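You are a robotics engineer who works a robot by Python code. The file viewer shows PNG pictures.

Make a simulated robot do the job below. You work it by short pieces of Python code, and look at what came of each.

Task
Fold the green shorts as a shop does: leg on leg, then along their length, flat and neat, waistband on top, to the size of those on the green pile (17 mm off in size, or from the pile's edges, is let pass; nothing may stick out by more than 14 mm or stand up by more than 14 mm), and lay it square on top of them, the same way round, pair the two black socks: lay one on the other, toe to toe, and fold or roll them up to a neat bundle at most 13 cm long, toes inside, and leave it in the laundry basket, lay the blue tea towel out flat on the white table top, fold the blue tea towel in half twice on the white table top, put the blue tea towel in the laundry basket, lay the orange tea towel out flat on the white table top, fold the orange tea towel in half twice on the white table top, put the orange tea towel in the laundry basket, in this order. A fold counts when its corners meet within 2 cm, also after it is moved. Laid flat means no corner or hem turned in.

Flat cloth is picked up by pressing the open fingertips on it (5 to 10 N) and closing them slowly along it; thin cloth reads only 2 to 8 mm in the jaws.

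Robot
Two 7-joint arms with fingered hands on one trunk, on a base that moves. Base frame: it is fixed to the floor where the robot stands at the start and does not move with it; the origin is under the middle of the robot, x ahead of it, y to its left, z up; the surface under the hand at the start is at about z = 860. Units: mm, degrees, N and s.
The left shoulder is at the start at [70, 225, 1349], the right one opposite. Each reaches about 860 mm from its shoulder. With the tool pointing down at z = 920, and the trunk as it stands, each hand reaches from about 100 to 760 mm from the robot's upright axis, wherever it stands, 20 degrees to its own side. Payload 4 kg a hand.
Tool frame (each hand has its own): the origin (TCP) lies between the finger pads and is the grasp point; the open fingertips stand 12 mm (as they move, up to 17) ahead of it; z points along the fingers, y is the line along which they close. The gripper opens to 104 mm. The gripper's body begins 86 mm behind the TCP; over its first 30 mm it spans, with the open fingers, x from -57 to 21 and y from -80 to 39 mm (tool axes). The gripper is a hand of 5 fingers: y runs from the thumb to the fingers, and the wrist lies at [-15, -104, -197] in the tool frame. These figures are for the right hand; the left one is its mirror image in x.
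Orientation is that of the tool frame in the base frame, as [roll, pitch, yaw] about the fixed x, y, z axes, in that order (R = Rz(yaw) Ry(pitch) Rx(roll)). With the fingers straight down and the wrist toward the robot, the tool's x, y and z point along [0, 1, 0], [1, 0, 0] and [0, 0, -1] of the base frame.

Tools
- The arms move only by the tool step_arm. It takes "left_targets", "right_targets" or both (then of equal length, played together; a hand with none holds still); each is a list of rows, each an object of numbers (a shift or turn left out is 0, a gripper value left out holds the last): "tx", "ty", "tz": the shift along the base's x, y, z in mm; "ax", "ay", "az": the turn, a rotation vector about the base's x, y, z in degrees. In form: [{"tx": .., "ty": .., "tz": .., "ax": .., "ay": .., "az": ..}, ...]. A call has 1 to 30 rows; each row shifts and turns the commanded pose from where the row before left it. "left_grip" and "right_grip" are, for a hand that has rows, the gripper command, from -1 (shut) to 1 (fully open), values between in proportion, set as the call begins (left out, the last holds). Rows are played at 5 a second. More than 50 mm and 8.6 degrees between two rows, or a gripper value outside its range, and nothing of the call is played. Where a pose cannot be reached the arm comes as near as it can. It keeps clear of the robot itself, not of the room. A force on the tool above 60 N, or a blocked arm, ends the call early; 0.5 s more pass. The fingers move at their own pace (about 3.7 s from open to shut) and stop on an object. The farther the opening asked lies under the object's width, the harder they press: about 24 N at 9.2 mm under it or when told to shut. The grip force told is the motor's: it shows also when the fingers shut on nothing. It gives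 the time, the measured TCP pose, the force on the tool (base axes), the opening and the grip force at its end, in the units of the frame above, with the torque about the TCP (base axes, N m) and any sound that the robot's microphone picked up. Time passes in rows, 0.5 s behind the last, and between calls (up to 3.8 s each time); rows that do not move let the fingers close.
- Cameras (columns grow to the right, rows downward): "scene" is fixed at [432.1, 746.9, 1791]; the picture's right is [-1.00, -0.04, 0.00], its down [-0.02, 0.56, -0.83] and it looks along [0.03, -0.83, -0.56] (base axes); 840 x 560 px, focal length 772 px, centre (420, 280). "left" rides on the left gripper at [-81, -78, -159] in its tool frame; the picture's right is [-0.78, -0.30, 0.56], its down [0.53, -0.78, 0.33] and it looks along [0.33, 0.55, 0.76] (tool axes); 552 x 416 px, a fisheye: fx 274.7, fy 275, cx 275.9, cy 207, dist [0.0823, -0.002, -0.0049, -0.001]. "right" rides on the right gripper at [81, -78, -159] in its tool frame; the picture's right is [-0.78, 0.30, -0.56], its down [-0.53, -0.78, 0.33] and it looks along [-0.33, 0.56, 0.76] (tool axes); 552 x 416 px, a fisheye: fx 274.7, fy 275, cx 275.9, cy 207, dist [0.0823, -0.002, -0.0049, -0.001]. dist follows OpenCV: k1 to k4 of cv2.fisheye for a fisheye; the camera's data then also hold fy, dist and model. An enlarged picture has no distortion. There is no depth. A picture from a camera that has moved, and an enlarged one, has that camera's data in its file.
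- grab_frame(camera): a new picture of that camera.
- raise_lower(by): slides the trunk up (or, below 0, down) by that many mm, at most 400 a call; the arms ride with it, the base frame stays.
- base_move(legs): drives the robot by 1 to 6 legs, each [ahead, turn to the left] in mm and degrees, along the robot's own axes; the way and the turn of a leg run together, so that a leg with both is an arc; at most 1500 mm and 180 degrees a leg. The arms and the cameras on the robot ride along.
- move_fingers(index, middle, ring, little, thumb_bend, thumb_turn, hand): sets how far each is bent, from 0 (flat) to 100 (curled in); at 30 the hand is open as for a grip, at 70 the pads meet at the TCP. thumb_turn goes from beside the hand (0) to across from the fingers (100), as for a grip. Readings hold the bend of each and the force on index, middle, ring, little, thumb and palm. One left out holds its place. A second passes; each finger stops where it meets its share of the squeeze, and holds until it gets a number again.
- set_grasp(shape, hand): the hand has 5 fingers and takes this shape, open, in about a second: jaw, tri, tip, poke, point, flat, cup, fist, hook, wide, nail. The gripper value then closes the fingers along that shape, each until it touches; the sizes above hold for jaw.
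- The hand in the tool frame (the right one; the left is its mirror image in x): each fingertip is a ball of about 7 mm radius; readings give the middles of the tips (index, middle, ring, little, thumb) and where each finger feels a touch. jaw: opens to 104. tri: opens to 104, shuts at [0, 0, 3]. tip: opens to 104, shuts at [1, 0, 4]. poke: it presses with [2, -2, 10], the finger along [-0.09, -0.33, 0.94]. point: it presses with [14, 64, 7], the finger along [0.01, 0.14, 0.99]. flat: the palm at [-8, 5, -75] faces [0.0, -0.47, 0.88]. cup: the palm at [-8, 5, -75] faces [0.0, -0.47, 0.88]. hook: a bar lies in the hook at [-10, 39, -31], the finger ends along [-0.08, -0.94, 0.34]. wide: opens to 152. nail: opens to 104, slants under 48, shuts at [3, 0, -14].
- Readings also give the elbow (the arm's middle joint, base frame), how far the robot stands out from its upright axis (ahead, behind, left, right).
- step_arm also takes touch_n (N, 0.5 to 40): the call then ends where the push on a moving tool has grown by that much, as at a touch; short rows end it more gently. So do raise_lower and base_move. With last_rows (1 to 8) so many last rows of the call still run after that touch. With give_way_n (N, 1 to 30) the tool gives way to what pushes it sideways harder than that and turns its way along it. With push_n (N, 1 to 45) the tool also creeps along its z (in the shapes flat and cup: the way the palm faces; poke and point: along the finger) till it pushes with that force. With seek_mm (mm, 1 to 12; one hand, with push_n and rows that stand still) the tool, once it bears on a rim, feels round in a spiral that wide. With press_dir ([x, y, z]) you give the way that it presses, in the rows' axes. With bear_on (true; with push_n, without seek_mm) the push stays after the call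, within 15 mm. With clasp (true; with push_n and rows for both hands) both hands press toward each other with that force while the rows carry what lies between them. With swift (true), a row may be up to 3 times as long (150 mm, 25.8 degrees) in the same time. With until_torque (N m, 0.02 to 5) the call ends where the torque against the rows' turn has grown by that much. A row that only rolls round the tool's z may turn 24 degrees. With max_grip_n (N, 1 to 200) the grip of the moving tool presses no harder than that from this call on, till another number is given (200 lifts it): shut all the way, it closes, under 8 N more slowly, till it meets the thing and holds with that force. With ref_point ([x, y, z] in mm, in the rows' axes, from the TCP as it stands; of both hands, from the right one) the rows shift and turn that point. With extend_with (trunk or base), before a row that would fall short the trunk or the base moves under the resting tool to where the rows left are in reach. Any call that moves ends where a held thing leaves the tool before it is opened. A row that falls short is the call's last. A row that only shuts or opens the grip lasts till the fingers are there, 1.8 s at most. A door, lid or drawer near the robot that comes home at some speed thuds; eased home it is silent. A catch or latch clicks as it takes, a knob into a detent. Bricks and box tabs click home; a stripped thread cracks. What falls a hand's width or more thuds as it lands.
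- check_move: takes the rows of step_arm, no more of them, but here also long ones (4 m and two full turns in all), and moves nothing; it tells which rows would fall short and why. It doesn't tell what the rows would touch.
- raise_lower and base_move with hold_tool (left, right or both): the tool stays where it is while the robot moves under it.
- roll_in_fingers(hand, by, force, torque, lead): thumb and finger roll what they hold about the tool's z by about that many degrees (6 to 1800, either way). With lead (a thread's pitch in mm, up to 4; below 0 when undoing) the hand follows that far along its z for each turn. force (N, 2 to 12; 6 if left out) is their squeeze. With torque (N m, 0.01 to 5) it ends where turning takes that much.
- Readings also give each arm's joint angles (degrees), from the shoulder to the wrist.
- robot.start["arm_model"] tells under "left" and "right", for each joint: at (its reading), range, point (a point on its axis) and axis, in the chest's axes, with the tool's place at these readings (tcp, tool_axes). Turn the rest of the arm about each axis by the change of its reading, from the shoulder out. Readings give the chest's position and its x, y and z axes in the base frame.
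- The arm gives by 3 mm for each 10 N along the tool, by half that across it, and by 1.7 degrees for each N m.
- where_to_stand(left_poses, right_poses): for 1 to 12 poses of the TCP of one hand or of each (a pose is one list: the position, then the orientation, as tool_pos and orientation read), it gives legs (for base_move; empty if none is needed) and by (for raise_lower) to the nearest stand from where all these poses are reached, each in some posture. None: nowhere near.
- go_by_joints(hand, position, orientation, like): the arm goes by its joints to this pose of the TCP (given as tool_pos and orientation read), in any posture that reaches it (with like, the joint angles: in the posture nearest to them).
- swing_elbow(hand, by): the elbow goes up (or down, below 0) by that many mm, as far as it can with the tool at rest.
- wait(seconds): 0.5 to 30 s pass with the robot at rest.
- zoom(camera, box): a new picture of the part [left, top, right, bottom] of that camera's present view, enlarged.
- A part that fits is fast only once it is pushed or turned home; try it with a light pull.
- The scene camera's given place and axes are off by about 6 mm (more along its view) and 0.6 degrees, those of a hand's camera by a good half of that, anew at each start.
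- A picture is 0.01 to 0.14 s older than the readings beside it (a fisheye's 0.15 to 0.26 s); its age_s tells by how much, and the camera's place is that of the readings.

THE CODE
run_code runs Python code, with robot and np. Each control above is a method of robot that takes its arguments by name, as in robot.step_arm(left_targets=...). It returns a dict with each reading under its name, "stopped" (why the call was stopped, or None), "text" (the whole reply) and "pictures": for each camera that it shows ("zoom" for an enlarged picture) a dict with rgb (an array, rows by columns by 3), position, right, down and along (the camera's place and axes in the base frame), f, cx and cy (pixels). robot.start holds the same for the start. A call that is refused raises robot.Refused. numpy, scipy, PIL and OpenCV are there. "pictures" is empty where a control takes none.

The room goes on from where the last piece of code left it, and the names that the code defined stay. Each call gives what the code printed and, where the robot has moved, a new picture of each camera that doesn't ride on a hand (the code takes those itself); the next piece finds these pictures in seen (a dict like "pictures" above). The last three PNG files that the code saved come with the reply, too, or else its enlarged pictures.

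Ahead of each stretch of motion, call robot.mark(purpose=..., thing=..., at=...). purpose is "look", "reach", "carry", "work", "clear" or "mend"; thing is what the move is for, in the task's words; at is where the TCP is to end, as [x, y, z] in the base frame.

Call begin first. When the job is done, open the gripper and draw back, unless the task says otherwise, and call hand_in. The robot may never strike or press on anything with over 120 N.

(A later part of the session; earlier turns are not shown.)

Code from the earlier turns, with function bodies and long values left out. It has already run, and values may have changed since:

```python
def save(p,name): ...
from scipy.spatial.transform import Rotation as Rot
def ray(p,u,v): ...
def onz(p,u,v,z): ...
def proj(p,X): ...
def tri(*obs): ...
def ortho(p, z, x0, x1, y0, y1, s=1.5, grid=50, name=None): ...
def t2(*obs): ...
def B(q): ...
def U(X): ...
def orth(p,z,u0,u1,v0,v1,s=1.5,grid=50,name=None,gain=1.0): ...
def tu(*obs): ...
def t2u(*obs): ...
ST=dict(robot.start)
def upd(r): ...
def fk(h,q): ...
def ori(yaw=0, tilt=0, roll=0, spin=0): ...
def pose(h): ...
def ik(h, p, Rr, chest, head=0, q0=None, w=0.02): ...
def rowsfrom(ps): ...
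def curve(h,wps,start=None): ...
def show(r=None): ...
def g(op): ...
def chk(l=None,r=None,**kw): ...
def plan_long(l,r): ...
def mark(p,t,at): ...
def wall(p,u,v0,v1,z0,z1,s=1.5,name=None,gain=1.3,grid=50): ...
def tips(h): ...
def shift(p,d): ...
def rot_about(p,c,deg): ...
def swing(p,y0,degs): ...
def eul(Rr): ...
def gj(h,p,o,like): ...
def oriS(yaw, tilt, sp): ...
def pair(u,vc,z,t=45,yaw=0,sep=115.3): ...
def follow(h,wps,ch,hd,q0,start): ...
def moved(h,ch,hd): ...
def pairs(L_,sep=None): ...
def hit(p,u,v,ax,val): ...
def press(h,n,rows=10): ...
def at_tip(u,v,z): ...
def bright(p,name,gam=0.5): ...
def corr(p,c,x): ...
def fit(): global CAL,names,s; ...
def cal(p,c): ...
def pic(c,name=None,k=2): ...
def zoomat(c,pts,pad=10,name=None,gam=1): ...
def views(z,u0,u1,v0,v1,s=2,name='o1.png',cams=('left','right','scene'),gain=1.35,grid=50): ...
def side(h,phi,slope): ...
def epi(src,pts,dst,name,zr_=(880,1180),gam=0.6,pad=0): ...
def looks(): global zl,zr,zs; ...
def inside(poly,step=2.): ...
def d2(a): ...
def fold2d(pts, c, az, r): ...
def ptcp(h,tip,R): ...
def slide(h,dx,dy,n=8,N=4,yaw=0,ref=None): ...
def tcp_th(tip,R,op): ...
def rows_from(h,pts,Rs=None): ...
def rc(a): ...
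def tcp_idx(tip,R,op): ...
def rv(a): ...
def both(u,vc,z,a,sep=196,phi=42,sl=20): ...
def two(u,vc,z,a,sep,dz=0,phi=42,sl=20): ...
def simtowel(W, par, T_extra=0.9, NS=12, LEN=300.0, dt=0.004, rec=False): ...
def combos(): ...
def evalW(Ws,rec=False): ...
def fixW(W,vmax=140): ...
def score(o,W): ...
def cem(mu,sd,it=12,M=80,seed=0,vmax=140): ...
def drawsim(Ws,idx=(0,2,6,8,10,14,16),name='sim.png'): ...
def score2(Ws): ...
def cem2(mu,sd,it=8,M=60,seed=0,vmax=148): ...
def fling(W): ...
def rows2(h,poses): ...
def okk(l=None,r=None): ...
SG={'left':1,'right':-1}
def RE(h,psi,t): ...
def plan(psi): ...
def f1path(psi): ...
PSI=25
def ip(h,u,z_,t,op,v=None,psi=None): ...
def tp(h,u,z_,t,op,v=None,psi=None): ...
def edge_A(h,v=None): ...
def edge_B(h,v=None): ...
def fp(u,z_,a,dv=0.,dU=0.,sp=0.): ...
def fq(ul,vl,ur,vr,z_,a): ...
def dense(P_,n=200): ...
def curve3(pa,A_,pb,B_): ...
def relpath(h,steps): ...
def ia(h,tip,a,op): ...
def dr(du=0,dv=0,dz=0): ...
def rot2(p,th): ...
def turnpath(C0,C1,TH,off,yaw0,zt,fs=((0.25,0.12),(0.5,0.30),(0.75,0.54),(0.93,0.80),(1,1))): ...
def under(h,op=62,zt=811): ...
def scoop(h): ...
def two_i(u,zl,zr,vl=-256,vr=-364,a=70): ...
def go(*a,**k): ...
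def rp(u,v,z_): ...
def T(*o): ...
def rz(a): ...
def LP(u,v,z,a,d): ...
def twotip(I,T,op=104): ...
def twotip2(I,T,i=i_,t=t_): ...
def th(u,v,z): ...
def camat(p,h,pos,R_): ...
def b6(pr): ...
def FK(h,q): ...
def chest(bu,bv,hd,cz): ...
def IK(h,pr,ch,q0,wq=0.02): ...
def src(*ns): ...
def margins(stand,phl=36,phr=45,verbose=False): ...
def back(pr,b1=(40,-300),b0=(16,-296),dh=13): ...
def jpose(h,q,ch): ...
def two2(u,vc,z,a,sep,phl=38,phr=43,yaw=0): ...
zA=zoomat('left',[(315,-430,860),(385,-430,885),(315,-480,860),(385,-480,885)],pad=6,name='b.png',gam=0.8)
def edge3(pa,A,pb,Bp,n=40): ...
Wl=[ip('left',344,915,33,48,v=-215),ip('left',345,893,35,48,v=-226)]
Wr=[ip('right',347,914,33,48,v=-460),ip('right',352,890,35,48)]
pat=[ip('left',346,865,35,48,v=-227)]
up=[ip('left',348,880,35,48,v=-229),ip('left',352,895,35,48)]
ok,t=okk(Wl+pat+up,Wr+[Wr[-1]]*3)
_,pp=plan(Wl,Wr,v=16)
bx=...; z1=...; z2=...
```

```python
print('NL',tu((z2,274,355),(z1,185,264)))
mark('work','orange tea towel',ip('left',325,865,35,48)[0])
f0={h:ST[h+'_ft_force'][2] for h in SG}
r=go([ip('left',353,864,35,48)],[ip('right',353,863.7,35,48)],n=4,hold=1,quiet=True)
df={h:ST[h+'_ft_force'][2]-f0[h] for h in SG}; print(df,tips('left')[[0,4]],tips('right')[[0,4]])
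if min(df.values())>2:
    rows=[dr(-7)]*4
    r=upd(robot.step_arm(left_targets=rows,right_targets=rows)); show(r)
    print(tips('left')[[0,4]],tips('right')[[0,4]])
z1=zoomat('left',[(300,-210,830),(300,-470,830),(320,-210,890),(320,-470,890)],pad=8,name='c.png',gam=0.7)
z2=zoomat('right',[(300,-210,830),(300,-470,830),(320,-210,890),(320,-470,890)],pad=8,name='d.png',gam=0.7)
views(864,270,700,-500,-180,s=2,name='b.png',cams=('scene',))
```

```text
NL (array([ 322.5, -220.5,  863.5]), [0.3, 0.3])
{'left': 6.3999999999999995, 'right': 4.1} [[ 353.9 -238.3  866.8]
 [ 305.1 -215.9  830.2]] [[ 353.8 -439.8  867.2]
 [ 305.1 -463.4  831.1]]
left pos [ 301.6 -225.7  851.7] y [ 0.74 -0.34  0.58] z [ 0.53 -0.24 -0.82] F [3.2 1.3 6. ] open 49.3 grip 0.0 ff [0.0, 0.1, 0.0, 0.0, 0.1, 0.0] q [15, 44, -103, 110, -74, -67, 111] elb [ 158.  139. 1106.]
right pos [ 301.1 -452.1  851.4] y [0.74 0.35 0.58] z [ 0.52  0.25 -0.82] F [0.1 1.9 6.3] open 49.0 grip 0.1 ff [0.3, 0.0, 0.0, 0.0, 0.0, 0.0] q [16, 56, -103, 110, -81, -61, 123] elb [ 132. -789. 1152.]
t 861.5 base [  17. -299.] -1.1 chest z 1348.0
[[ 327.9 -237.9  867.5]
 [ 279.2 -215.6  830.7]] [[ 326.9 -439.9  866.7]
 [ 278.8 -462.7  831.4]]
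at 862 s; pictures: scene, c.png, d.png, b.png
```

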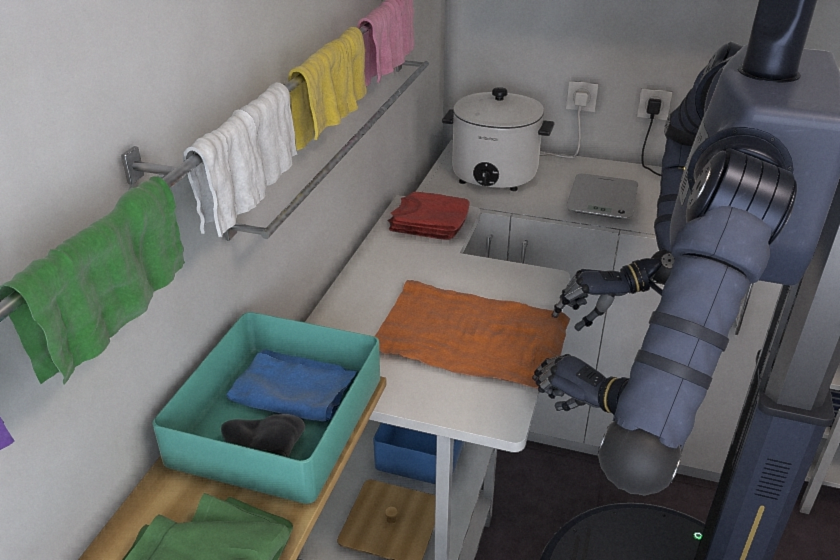

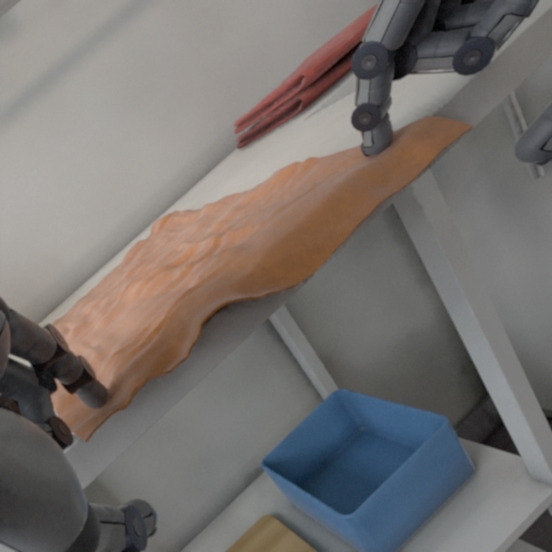

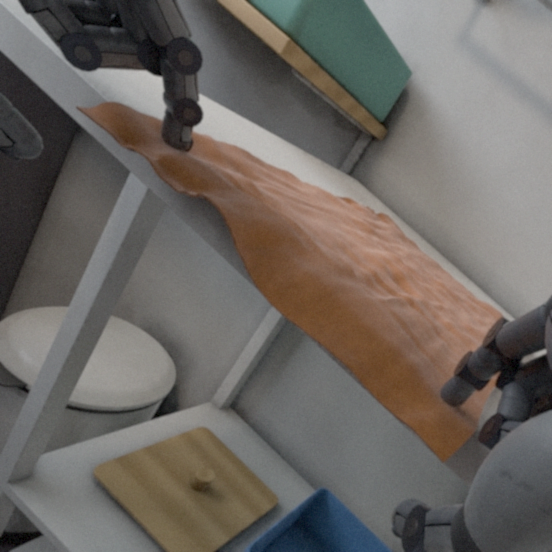

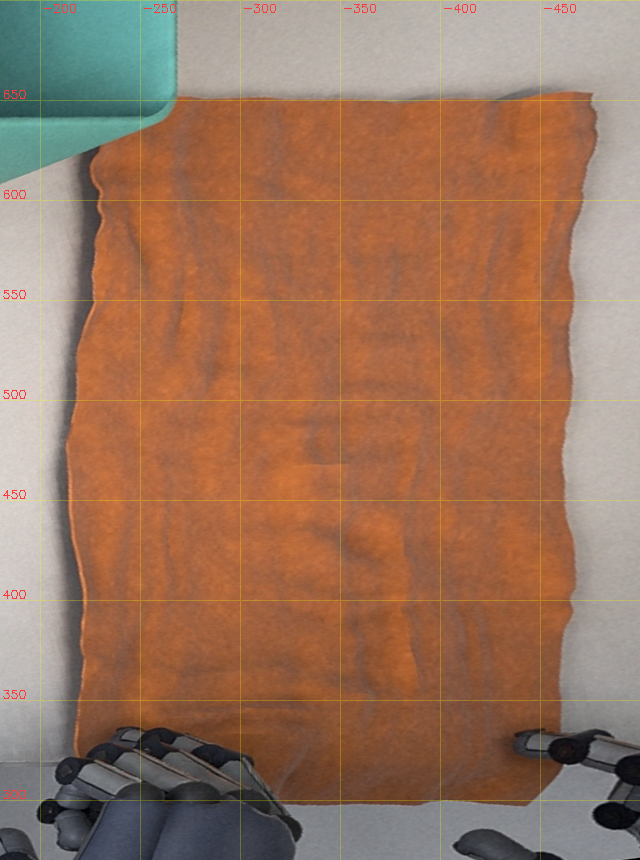

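```python
NL,e=tu((z1,87,441),(z2,78,108)); print('NL',NL,e)
NR,e=tu((z1,472,126),(z2,446,461)); print('NR',NR,e)
print('hem near right',edge3(z2,[(420,435),(395,410)],z1,[(472,126),(430,168),(385,200),(340,245)]))
print('hem near left',edge3(z1,[(108,415),(130,400)],z2,[(78,108),(120,142),(150,160),(180,190),(205,195)]))
VV={'left':-239,'right':-440}
A={h:edge_A(h) for h in SG}
_,pp=plan(A['left'],A['right'],v=12,w=7)
for h in SG: print(h,[(np.round(p+R_@[0,26,4]).astype(int).tolist(),np.round(p+R_@[0,-27,2]).astype(int).tolist()) for p,R_ in pp[h]])
```

```text
NL [ 294.6 -221.8  861.5] [4.1, 4.1]
NR [ 298.4 -459.5  849.6] [1.1, 1.1]
hem near right [([340.2, -442.5, 830.5], [0.0, 0.0]), ([322.3, -424.9, 839.8], [0.4, 0.4])]
hem near left [([365.2, -236.5, 839.3], [0.3, 0.3]), ([344.7, -251.1, 845.5], [0.1, 0.1])]
left [([323, -236, 863], [283, -217, 835]), ([322, -237, 865], [283, -219, 834]), ([322, -239, 866], [286, -222, 831]), ([323, -241, 866], [290, -226, 827]), ([324, -244, 868], [296, -230, 826]), ([327, -246, 871], [302, -234, 826]), ([329, -247, 873], [306, -237, 827])]
right [([322, -442, 863], [282, -461, 834]), ([322, -442, 865], [283, -460, 834]), ([323, -440, 866], [286, -457, 831]), ([323, -438, 866], [290, -453, 827]), ([324, -435, 868], [296, -449, 826]), ([327, -433, 871], [302, -445, 826]), ([329, -432, 873], [306, -442, 827])]
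at 862 s; pictures: none, as the robot has not moved
```

```python
Bq={h:[tp(h,306.5,858,62,0,v=VV[h]+SG[h]*1)] for h in SG}
ok,t=okk(A['left']+Bq['left'],A['right']+Bq['right']); print(ok,t[:300] if not ok else '')
if ok:
    mark('reach','orange tea towel',Bq['left'][0][0])
    r=go(A['left'],A['right'],lg=g(36),rg=g(36),v=12,w=7,quiet=True)
    print(tips('left')[[0,4]],tips('right')[[0,4]])
    z1=zoomat('left',[(300,-210,820),(300,-470,820),(320,-210,890),(320,-470,890)],pad=8,name='c.png',gam=0.6)
    z2=zoomat('right',[(300,-210,820),(300,-470,820),(320,-210,890),(320,-470,890)],pad=8,name='d.png',gam=0.6)
```

```text
True 
[[ 326.2 -246.3  870.4]
 [ 304.9 -236.7  825. ]] [[ 327.  -432.   871.2]
 [ 305.3 -442.4  825.1]]
at 864 s; pictures: scene, c.png, d.png
```

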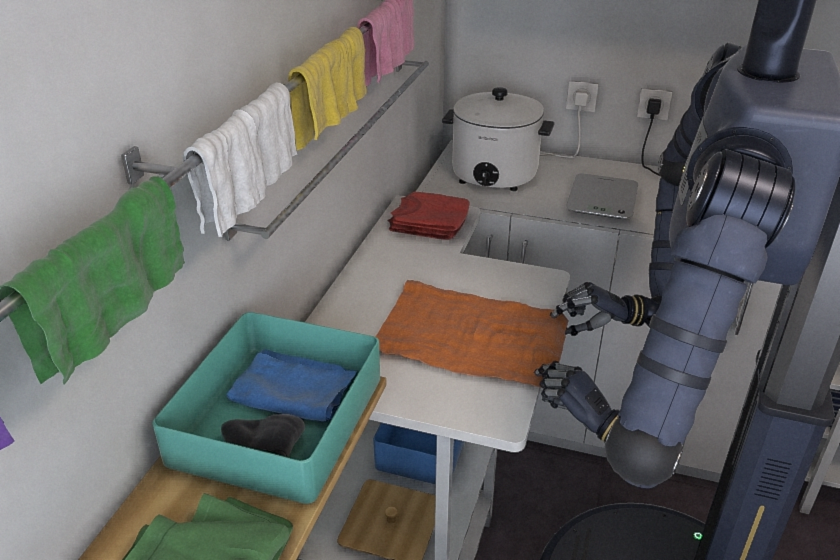

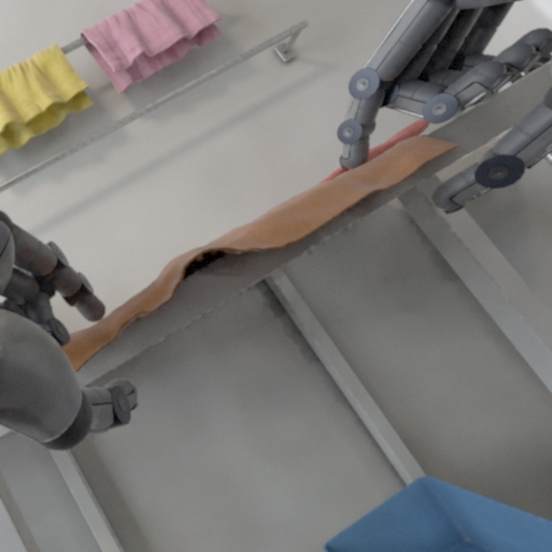

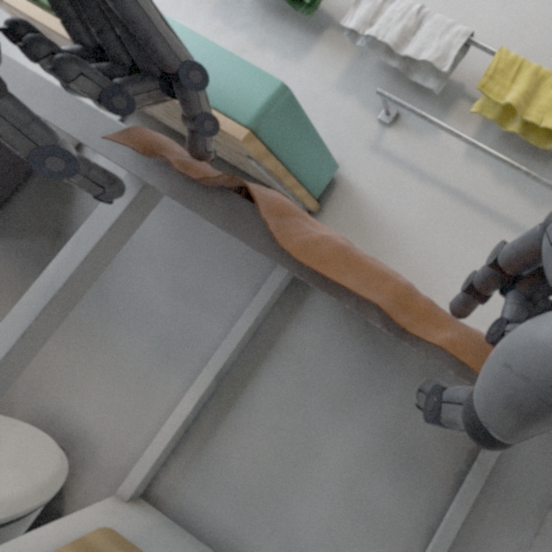

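```python
r=go(Bq['left'],Bq['right'],lg=-1,rg=-1,n=6,ease=False,hold=3,max_grip_n=15)
print(tips('left')[[0,4]],tips('right')[[0,4]])
z1=zoomat('left',[(285,-210,840),(285,-470,840),(320,-210,890),(320,-470,890)],pad=8,name='c.png',gam=0.6)
z2=zoomat('right',[(285,-210,840),(285,-470,840),(320,-210,890),(320,-470,890)],pad=8,name='d.png',gam=0.6)
views(864,270,700,-500,-180,s=2,name='b.png',cams=('scene',))
```

```text
left pos [ 308.5 -238.8  865.1] y [ 0.42 -0.2   0.88] z [ 0.8  -0.37 -0.47] F [ 2.9  1.8 -0.5] open 0.0 grip 1.2 ff [0.0, 0.0, 0.0, 0.0, 0.0, 0.1] q [12, 36, -104, 89, -102, -83, 130] elb [ 148.   98. 1073.]
right pos [ 308.5 -440.1  865.4] y [0.43 0.19 0.89] z [ 0.8   0.37 -0.46] F [-0.6  2.8  2.5] open 0.0 grip 14.8 ff [0.0, 0.0, 0.0, 0.0, 0.0, 0.1] q [12, 44, -103, 89, -106, -84, 140] elb [ 127. -744. 1103.]
t 866.2 base [  17. -299.] -1.1 chest z 1347.8
[[ 313.6 -242.7  867.4]
 [ 307.6 -238.   854.5]] [[ 313.6 -436.4  866.9]
 [ 308.1 -439.7  856.5]]
at 867 s; pictures: scene, c.png, d.png, b.png
```

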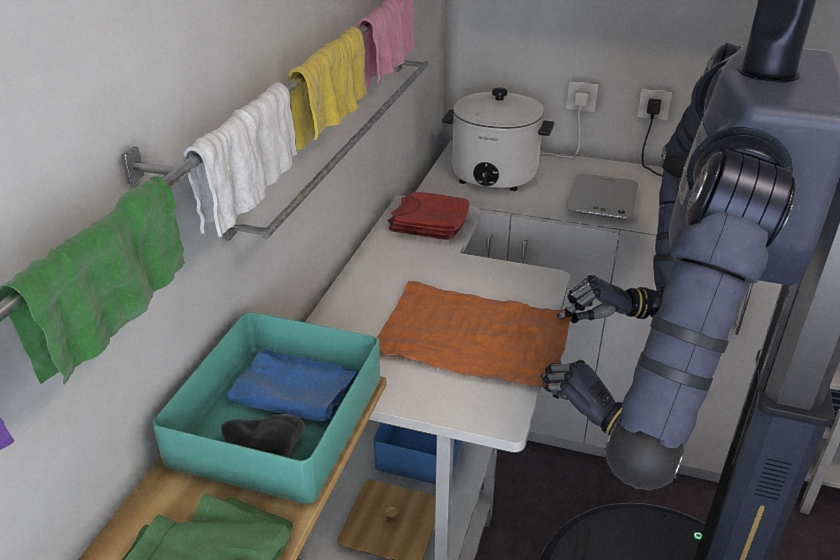

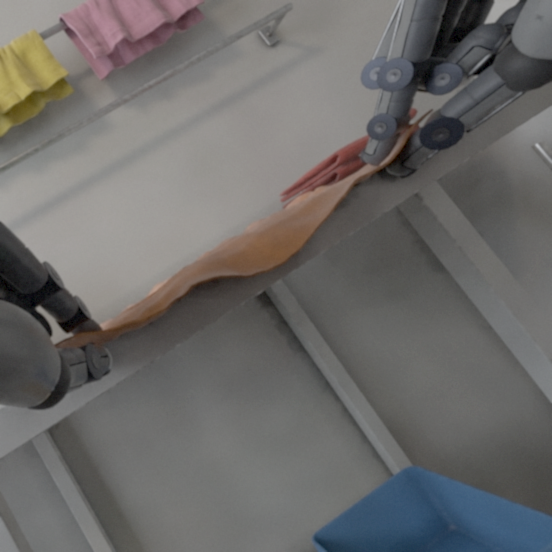

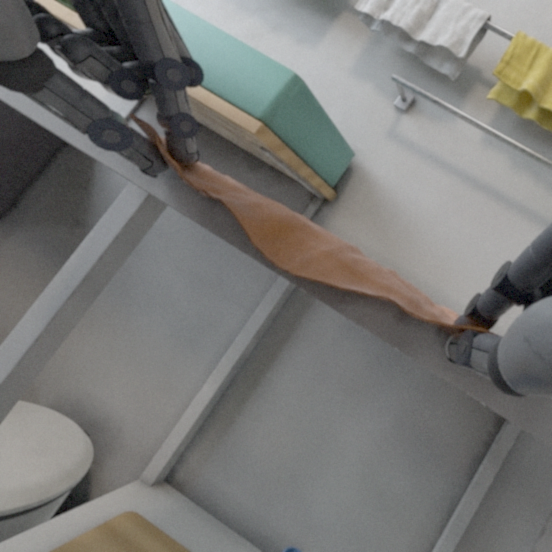

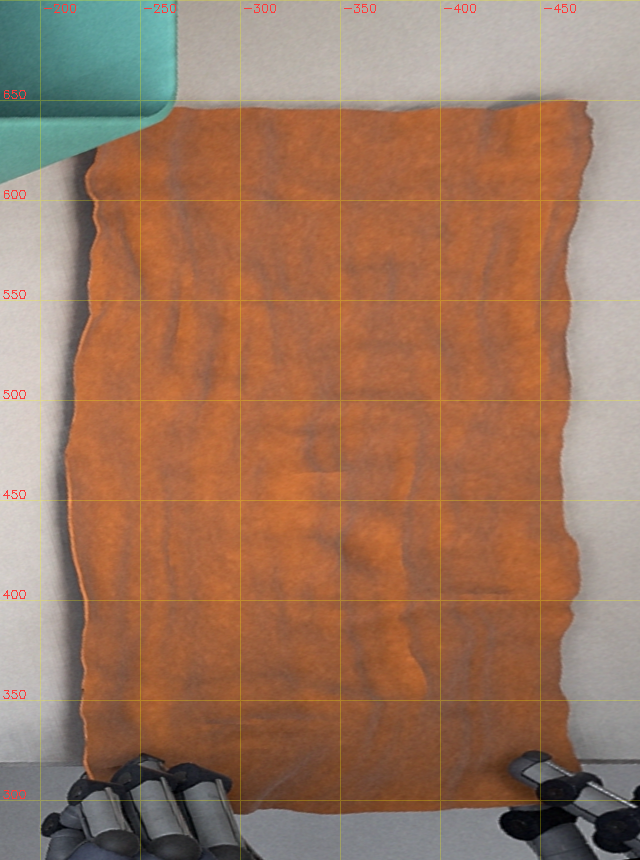

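```python
RG={h:RE(h,PSI,62) for h in SG}
wp=[fq(316,-238.5,316,-441,882,5),fq(375,-239,375,-444,945,30),fq(439,-240,441,-446,1004,55),fq(471,-240.5,473,-447.5,1010,66),fq(518,-241,521,-448.5,982,78),fq(556,-242,559,-449,944,87)]
fin=[fq(596,-242,599,-449,905,95),fq(620,-242,623,-449,881,98)]
Wl=[w_[0] for w_ in wp]; Wr=[w_[1] for w_ in wp]
ok,t=okk(Wl+[f[0] for f in fin],Wr+[f[1] for f in fin]); print(ok,t[:400] if not ok else '')
if ok:
    r=upd(robot.wait(seconds=0.5)); print(ST['left_grasp_force'],ST['right_grasp_force'])
    if min(ST['left_grasp_force'],ST['right_grasp_force'])>10:
        mark('work','orange tea towel',(620,-242,881))
        r=go(Wl,Wr,v=24,w=6)
        views(864,430,690,-500,-190,s=2,name='o1.png')
        z3=zoomat('scene',[(420,-200,860),(680,-200,860),(420,-490,1000),(680,-490,900)],pad=10,name='b.png',gam=0.8)
        pL=pic('left','l.png'); pR=pic('right')
```

```text
True 
15.0 15.2
left pos [ 556.3 -241.8  943.8] y [ 0.9  -0.2  -0.38] z [-0.43 -0.37 -0.83] F [ 0.3 -0.2  0.9] open 0.0 grip 6.9 ff [0.0, 0.0, 0.1, 0.1, 0.0, 0.0] q [67, 34, -92, 83, 79, -46, 51] elb [ 354.   89. 1236.]
right pos [ 558.8 -449.2  943.9] y [ 0.9   0.2  -0.38] z [-0.43  0.37 -0.82] F [-0.9  2.4  0.6] open 0.0 grip 6.5 ff [0.0, 0.0, 0.0, 0.0, 0.0, 0.1] q [77, 40, -108, 81, 100, -38, 33] elb [ 335. -730. 1283.]
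t 871.3 base [  17. -299.] -1.1 chest z 1348.3
at 871 s; pictures: scene, o1.png, b.png, l.png
```

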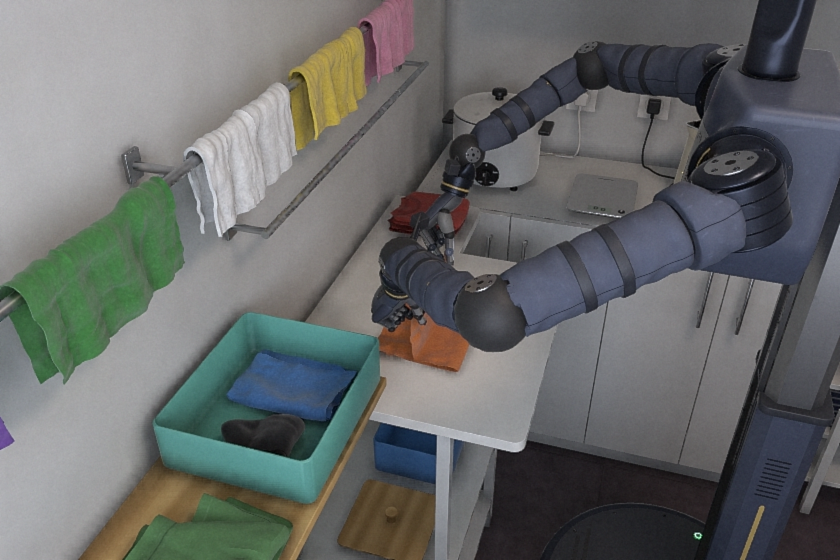

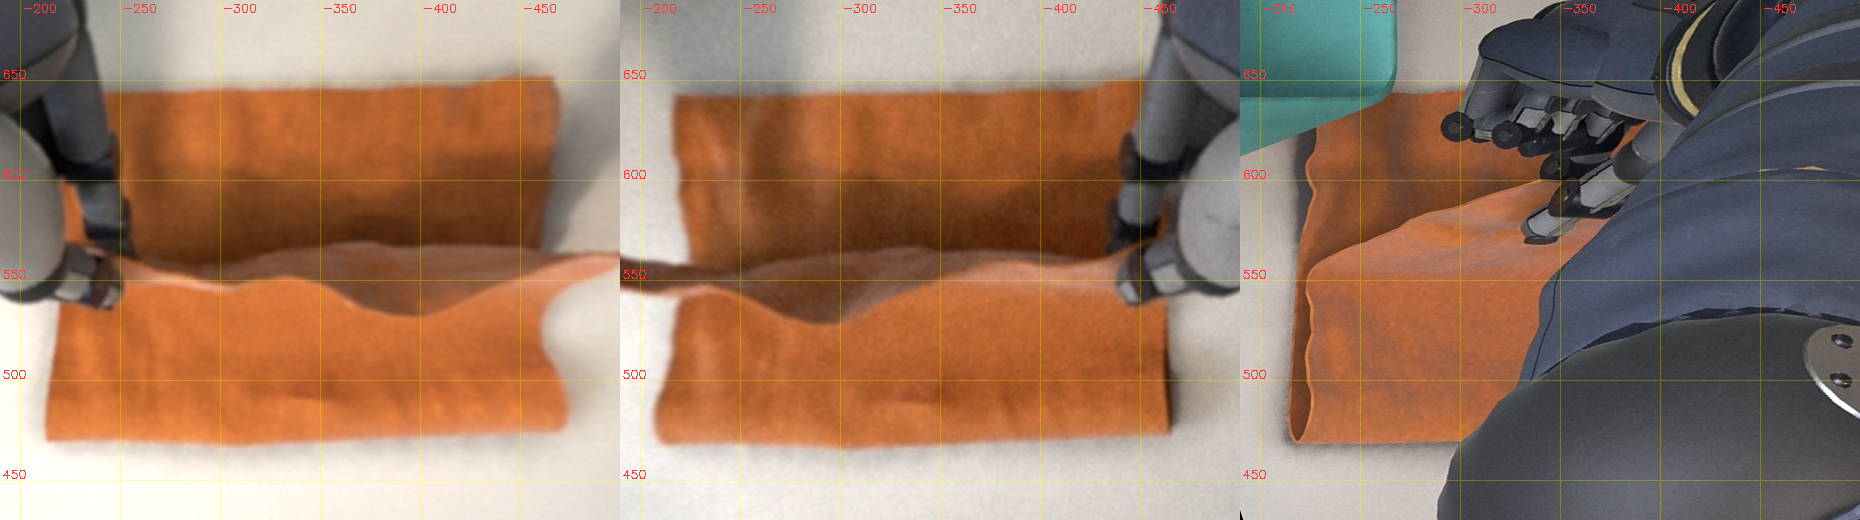

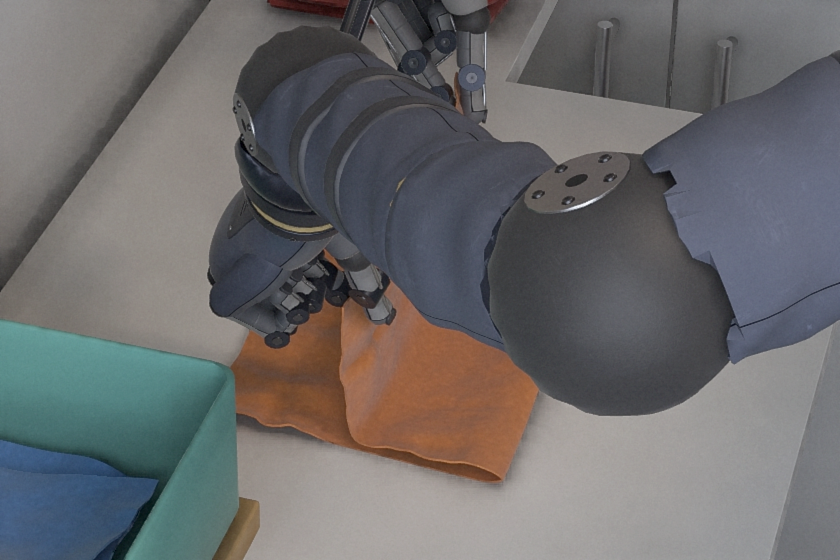

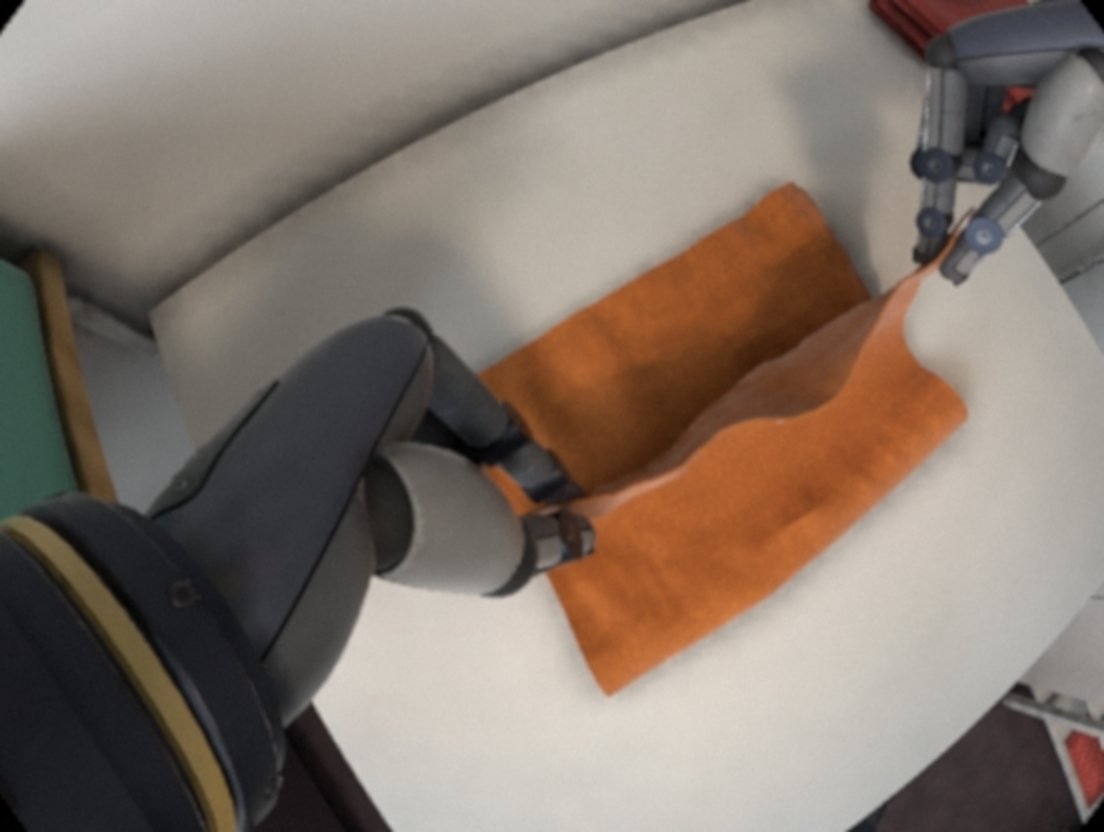

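```python
fin=[fq(595,-239.5,600,-446.5,905,95),fq(619,-238,625,-445.5,882,98)]
ok,t=okk([f[0] for f in fin],[f[1] for f in fin]); print(ok)
r=go([f[0] for f in fin],[f[1] for f in fin],v=16,w=5)
print(tips('left')[[0,4]],tips('right')[[0,4]])
views(866,430,690,-500,-190,s=2,name='o1.png')
z1=zoomat('right',[(560,-205,860),(680,-205,860),(630,-215,925),(620,-270,860)],pad=10,name='d.png',gam=0.6)
z2=zoomat('left',[(560,-478,860),(680,-478,860),(630,-470,925),(620,-420,860)],pad=10,name='c.png',gam=0.6)
```

```text
True
left pos [ 618.5 -237.9  882. ] y [ 0.82 -0.2  -0.54] z [-0.58 -0.38 -0.73] F [-0.5  0.9  1.3] open 0.0 grip 6.9 ff [0.0, 0.0, 0.0, 0.0, 0.0, 0.0] q [62, 14, -84, 36, 99, -58, 18] elb [ 380.  -24. 1198.]
right pos [ 624.8 -444.6  882.1] y [ 0.81  0.2  -0.55] z [-0.58  0.37 -0.72] F [ 0.5  1.8 -0.8] open 0.0 grip 6.9 ff [0.1, 0.1, 0.0, 0.1, 0.0, 0.1] q [66, 14, -96, 25, 118, -60, 2] elb [ 377. -590. 1213.]
t 873.4 base [  17. -299.] -1.1 chest z 1348.3
[[ 620.2 -241.2  876.3]
 [ 608.6 -236.8  883.4]] [[ 626.8 -441.   875.2]
 [ 617.3 -445.3  882.6]]
at 874 s; pictures: scene, o1.png, d.png, c.png
```

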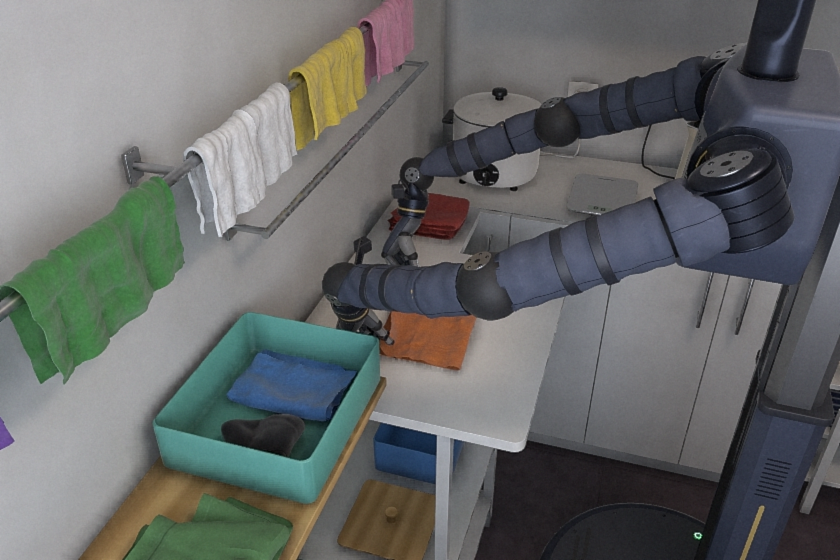

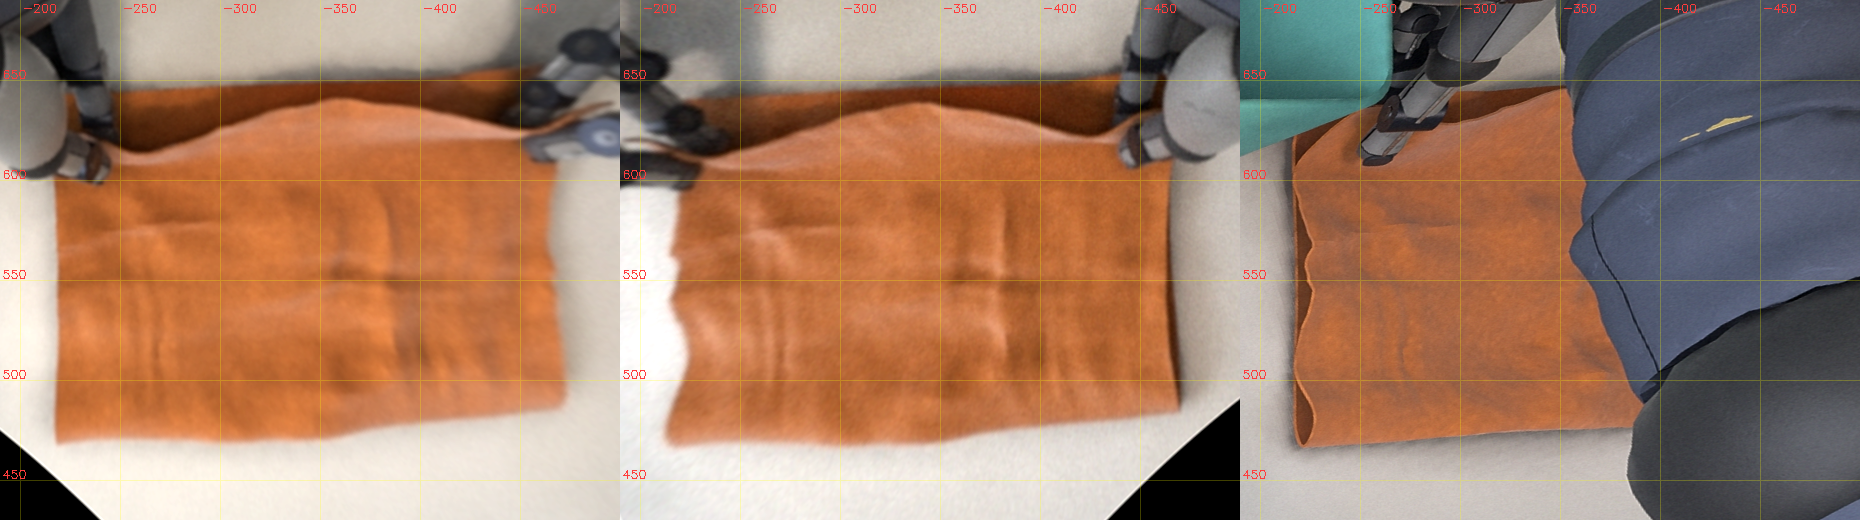

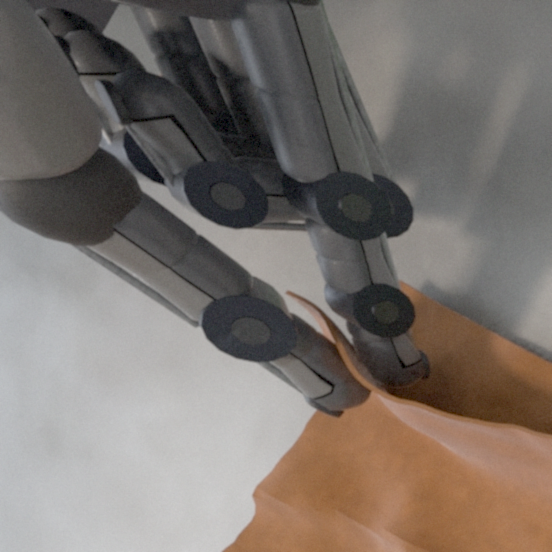

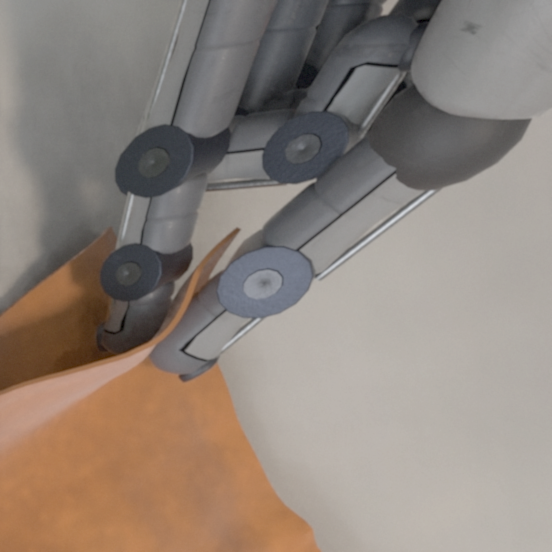

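```python
steps=[(0,0,0,97,2),(1,0,0,96,7),(3,1,0,94,13),(7,5,0,91,19),(14,13,0,88,24),(21,24,1,85,24),(26,36,5,81,24),(26,46,18,76,24),(20,52,38,70,24)]
Wl=relpath('left',steps); Wr=relpath('right',steps)
ok,t=okk(Wl,Wr); print(ok,t[:300] if not ok else '')
if ok:
    mark('clear','orange tea towel',Wl[-1][0])
    r=upd(robot.step_arm(left_targets=rows2('left',Wl),right_targets=rows2('right',Wr),left_grip=g(24),right_grip=g(24))); show(r)
    views(866,430,700,-510,-190,s=2,name='o1.png')
    z1=zoomat('right',[(600,-205,860),(665,-205,860),(630,-215,890),(620,-260,860)],pad=6,name='d.png',gam=0.7)
    z2=zoomat('left',[(610,-480,860),(675,-480,860),(640,-470,890),(630,-430,860)],pad=6,name='c.png',gam=0.7)
```

```text
True 
left pos [ 623.2 -183.8  920. ] y [ 0.98 -0.2  -0.1 ] z [-0.17 -0.37 -0.91] F [0.9 0.4 1.4] open 25.8 grip 0.0 ff [0.1, 0.0, 0.1, 0.1, 0.1, 0.1] q [64, 38, -93, 77, 72, -30, 42] elb [ 338.  108. 1228.]
right pos [ 630.1 -499.2  918.1] y [ 0.98  0.2  -0.1 ] z [-0.16  0.38 -0.91] F [-0.8  2.7  1. ] open 27.0 grip 0.0 ff [0.0, 0.0, 0.0, 0.0, 0.0, 0.0] q [72, 41, -106, 71, 102, -23, 17] elb [ 327. -732. 1261.]
t 876.3 base [  17. -299.] -1.1 chest z 1347.3
at 876 s; pictures: scene, o1.png, d.png, c.png
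```

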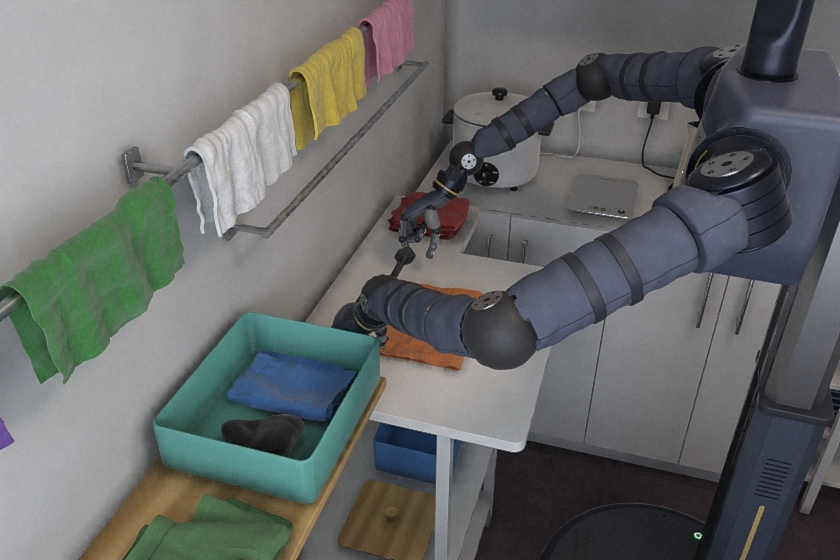

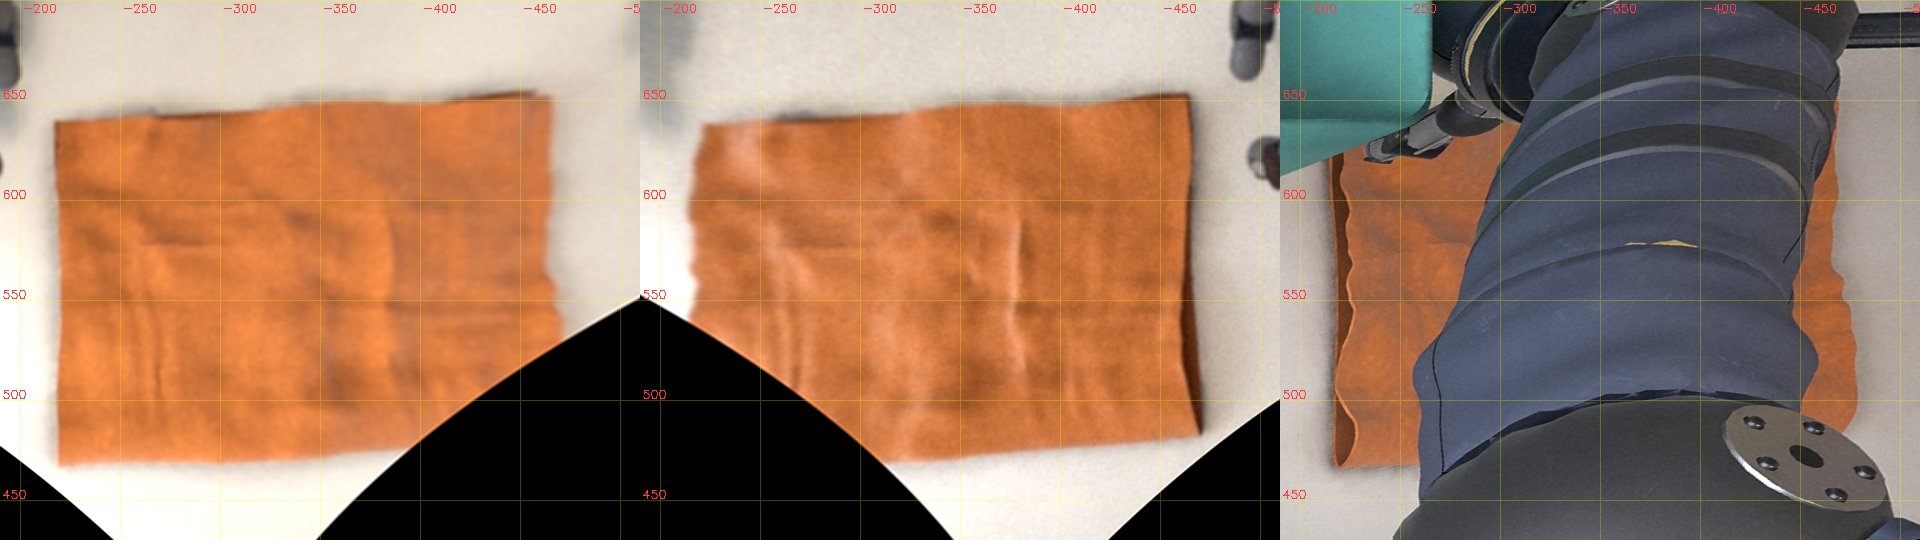

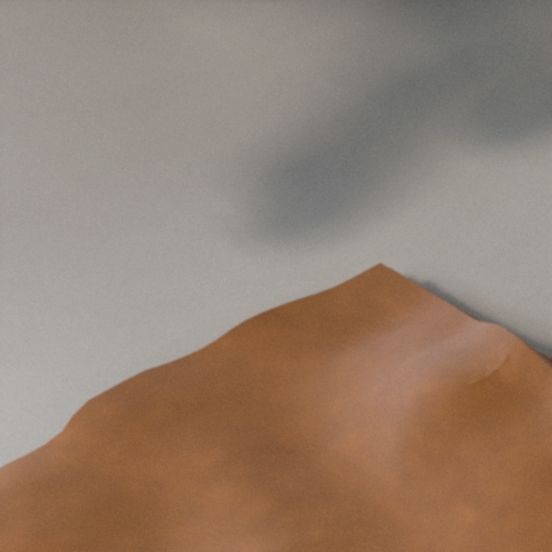

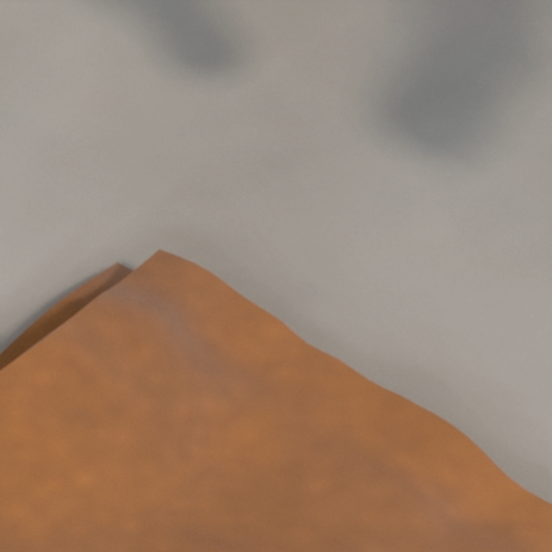

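```python
KP=dict(foldL=(467,-219),foldR=(482,-470),hemL=(639,-220),hemR=(652,-464))
C0=np.array([560.,-343.]); C1=np.array([415.,-303.]); TH=-93; off=np.array([3.,-16.])
T,mins=turnpath(C0,C1,TH,off,70,867.3)
T=[(p,R_@Rot.from_euler('x',-0.8,degrees=True).as_matrix()) for p,R_ in T]; print(mins)
print({k:(C1+rot2(np.array(v)-C0,TH)).round() for k,v in KP.items()})
Wr=[(np.array([605,-435,925.]),RE('right',45,-5)),(T[0][0]+[0,0,34],T[0][1]),(T[0][0]+[0,0,18],T[0][1])]
Wl=[(np.array([480,-165,935.]),RE('left',25,10)),ip('left',360,912,35,40,v=-145),ip('left',345,905,38,40,v=-145)]
ok,t=okk(Wl+[Wl[-1]]*len(T),Wr+T); print(ok,t[:400] if not ok else '')
if ok:
    mark('reach','orange tea towel',T[0][0])
    r=go(Wl,Wr,lg=g(44),rg=g(100),v=28,w=6)
    print(tips('right')[[0,4]])
    views(865,430,700,-510,-190,s=2,name='o1.png',cams=('right','scene'))
```

```text
[467. 421. 371. 336. 312. 289.]
{'foldL': array([ 544., -217.]), 'foldR': array([ 292., -218.]), 'hemL': array([ 534., -388.]), 'hemR': array([ 289., -389.])}
True 
left pos [ 323.4 -135.4  891.4] y [ 0.72 -0.33  0.61] z [ 0.55 -0.26 -0.79] F [2.2 1.  1.2] open 43.8 grip 0.0 ff [0.0, 0.1, 0.0, 0.1, 0.1, 0.1] q [8, 62, -89, 117, -84, -57, 122] elb [ 119.  205. 1177.]
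right pos [ 562.3 -358.2  885.9] y [0.34 0.94 0.01] z [ 0.    0.01 -1.  ] F [-1.   1.5  1. ] open 95.0 grip 0.1 ff [0.0, 0.0, 0.0, 0.1, 0.0, 0.0] q [68, 27, -105, 75, 100, -27, -35] elb [ 359. -666. 1233.]
t 879.9 base [  17. -299.] -1.1 chest z 1348.2
[[ 580.9 -307.5  882.5]
 [ 543.2 -411.7  882.8]]
at 880 s; pictures: scene, o1.png
```

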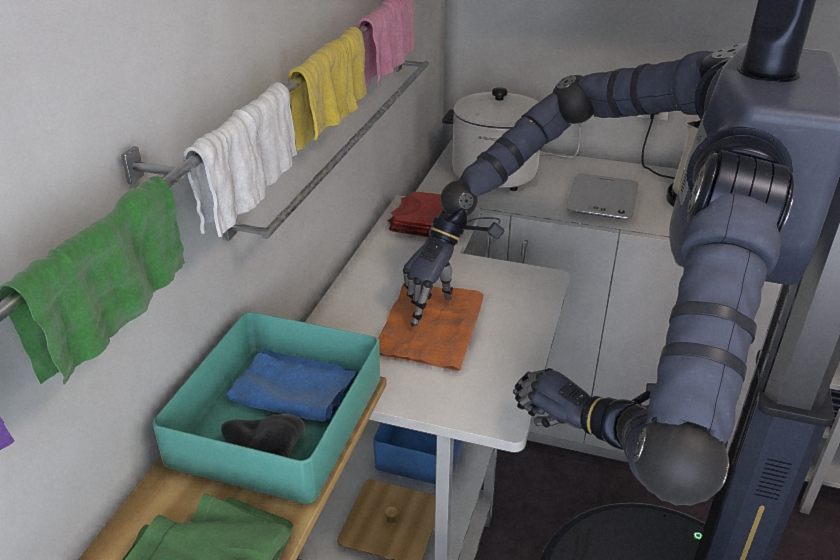

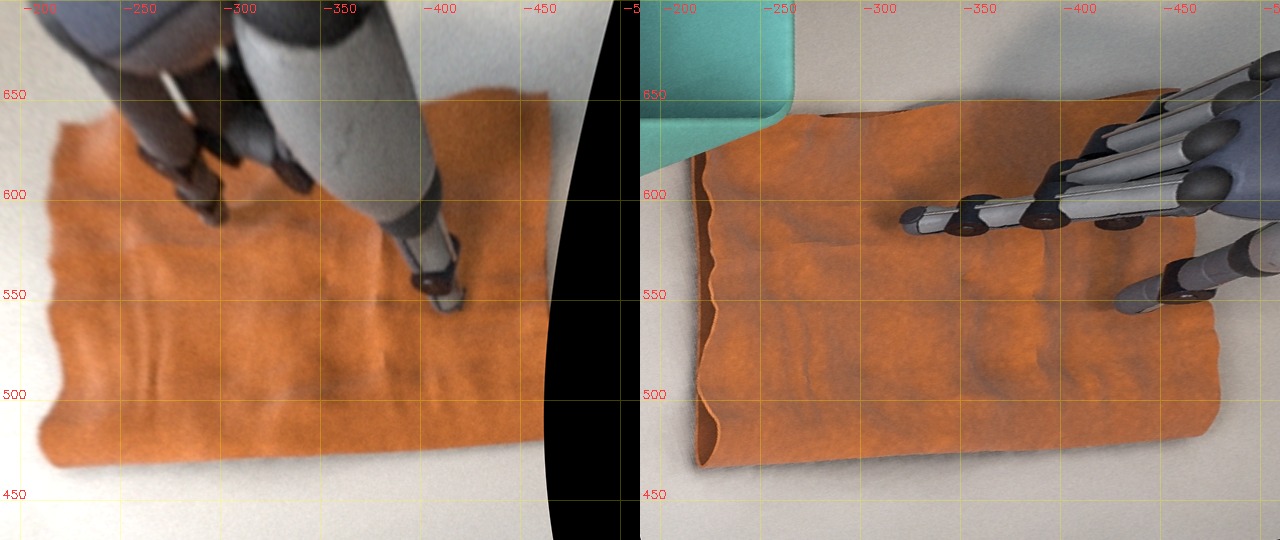

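```python
C1=np.array([417.,-303.]); TH=-94.5
T,mins=turnpath(C0,C1,TH,off,70,867.5)
T=[(p,R_@Rot.from_euler('x',-0.8,degrees=True).as_matrix()) for p,R_ in T]
mark('work','orange tea towel',T[-1][0])
f0=ST['right_ft_force'][2]
r=go(None,[T[0]],n=3,ease=False,quiet=True); print(tips('right')[[0,4]],ST['right_ft_force'][2]-f0,ST['right_opening'])
if ST['right_ft_force'][2]-f0>3:
    r=go(None,T[1:],v=14,w=6,sr=T[0])
    print(tips('right')[[0,4]])
    views(865,270,560,-430,-170,s=2,name='o1.png',cams=('right','scene'))
    z1=zoomat('left',[(280,-205,840),(280,-410,840),(340,-410,885),(340,-205,885)],pad=8,name='c.png',gam=0.65)
    z3=zoomat('scene',[(270,-205,840),(270,-420,840),(560,-420,885),(560,-180,865)],pad=8,name='b.png',gam=0.7)
```

```text
[[ 582.1 -307.6  867.1]
 [ 544.1 -413.5  867.4]] 5.3 95.0
left pos [ 323.1 -135.4  891.6] y [ 0.72 -0.33  0.61] z [ 0.55 -0.26 -0.79] F [2.6 1.6 1.1] open 43.8 grip 0.0 ff [0.0, 0.0, 0.0, 0.1, 0.0, 0.0] q [8, 62, -89, 117, -84, -57, 122] elb [ 119.  205. 1177.]
right pos [ 402.7 -304.8  871.3] y [ 0.91 -0.41  0.01] z [ 0.01 -0.01 -1.  ] F [ 2.3 -0.7 11. ] open 94.1 grip 0.7 ff [0.0, 0.1, 0.1, 0.0, 0.0, 0.0] q [32, 12, -84, 102, -4, -103, 103] elb [ 255. -581. 1071.]
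t 885.2 base [  17. -299.] -1.1 chest z 1347.9
[[ 449.8 -325.9  868. ]
 [ 354.  -284.2  867.8]]
at 885 s; pictures: scene, o1.png, c.png, b.png
```

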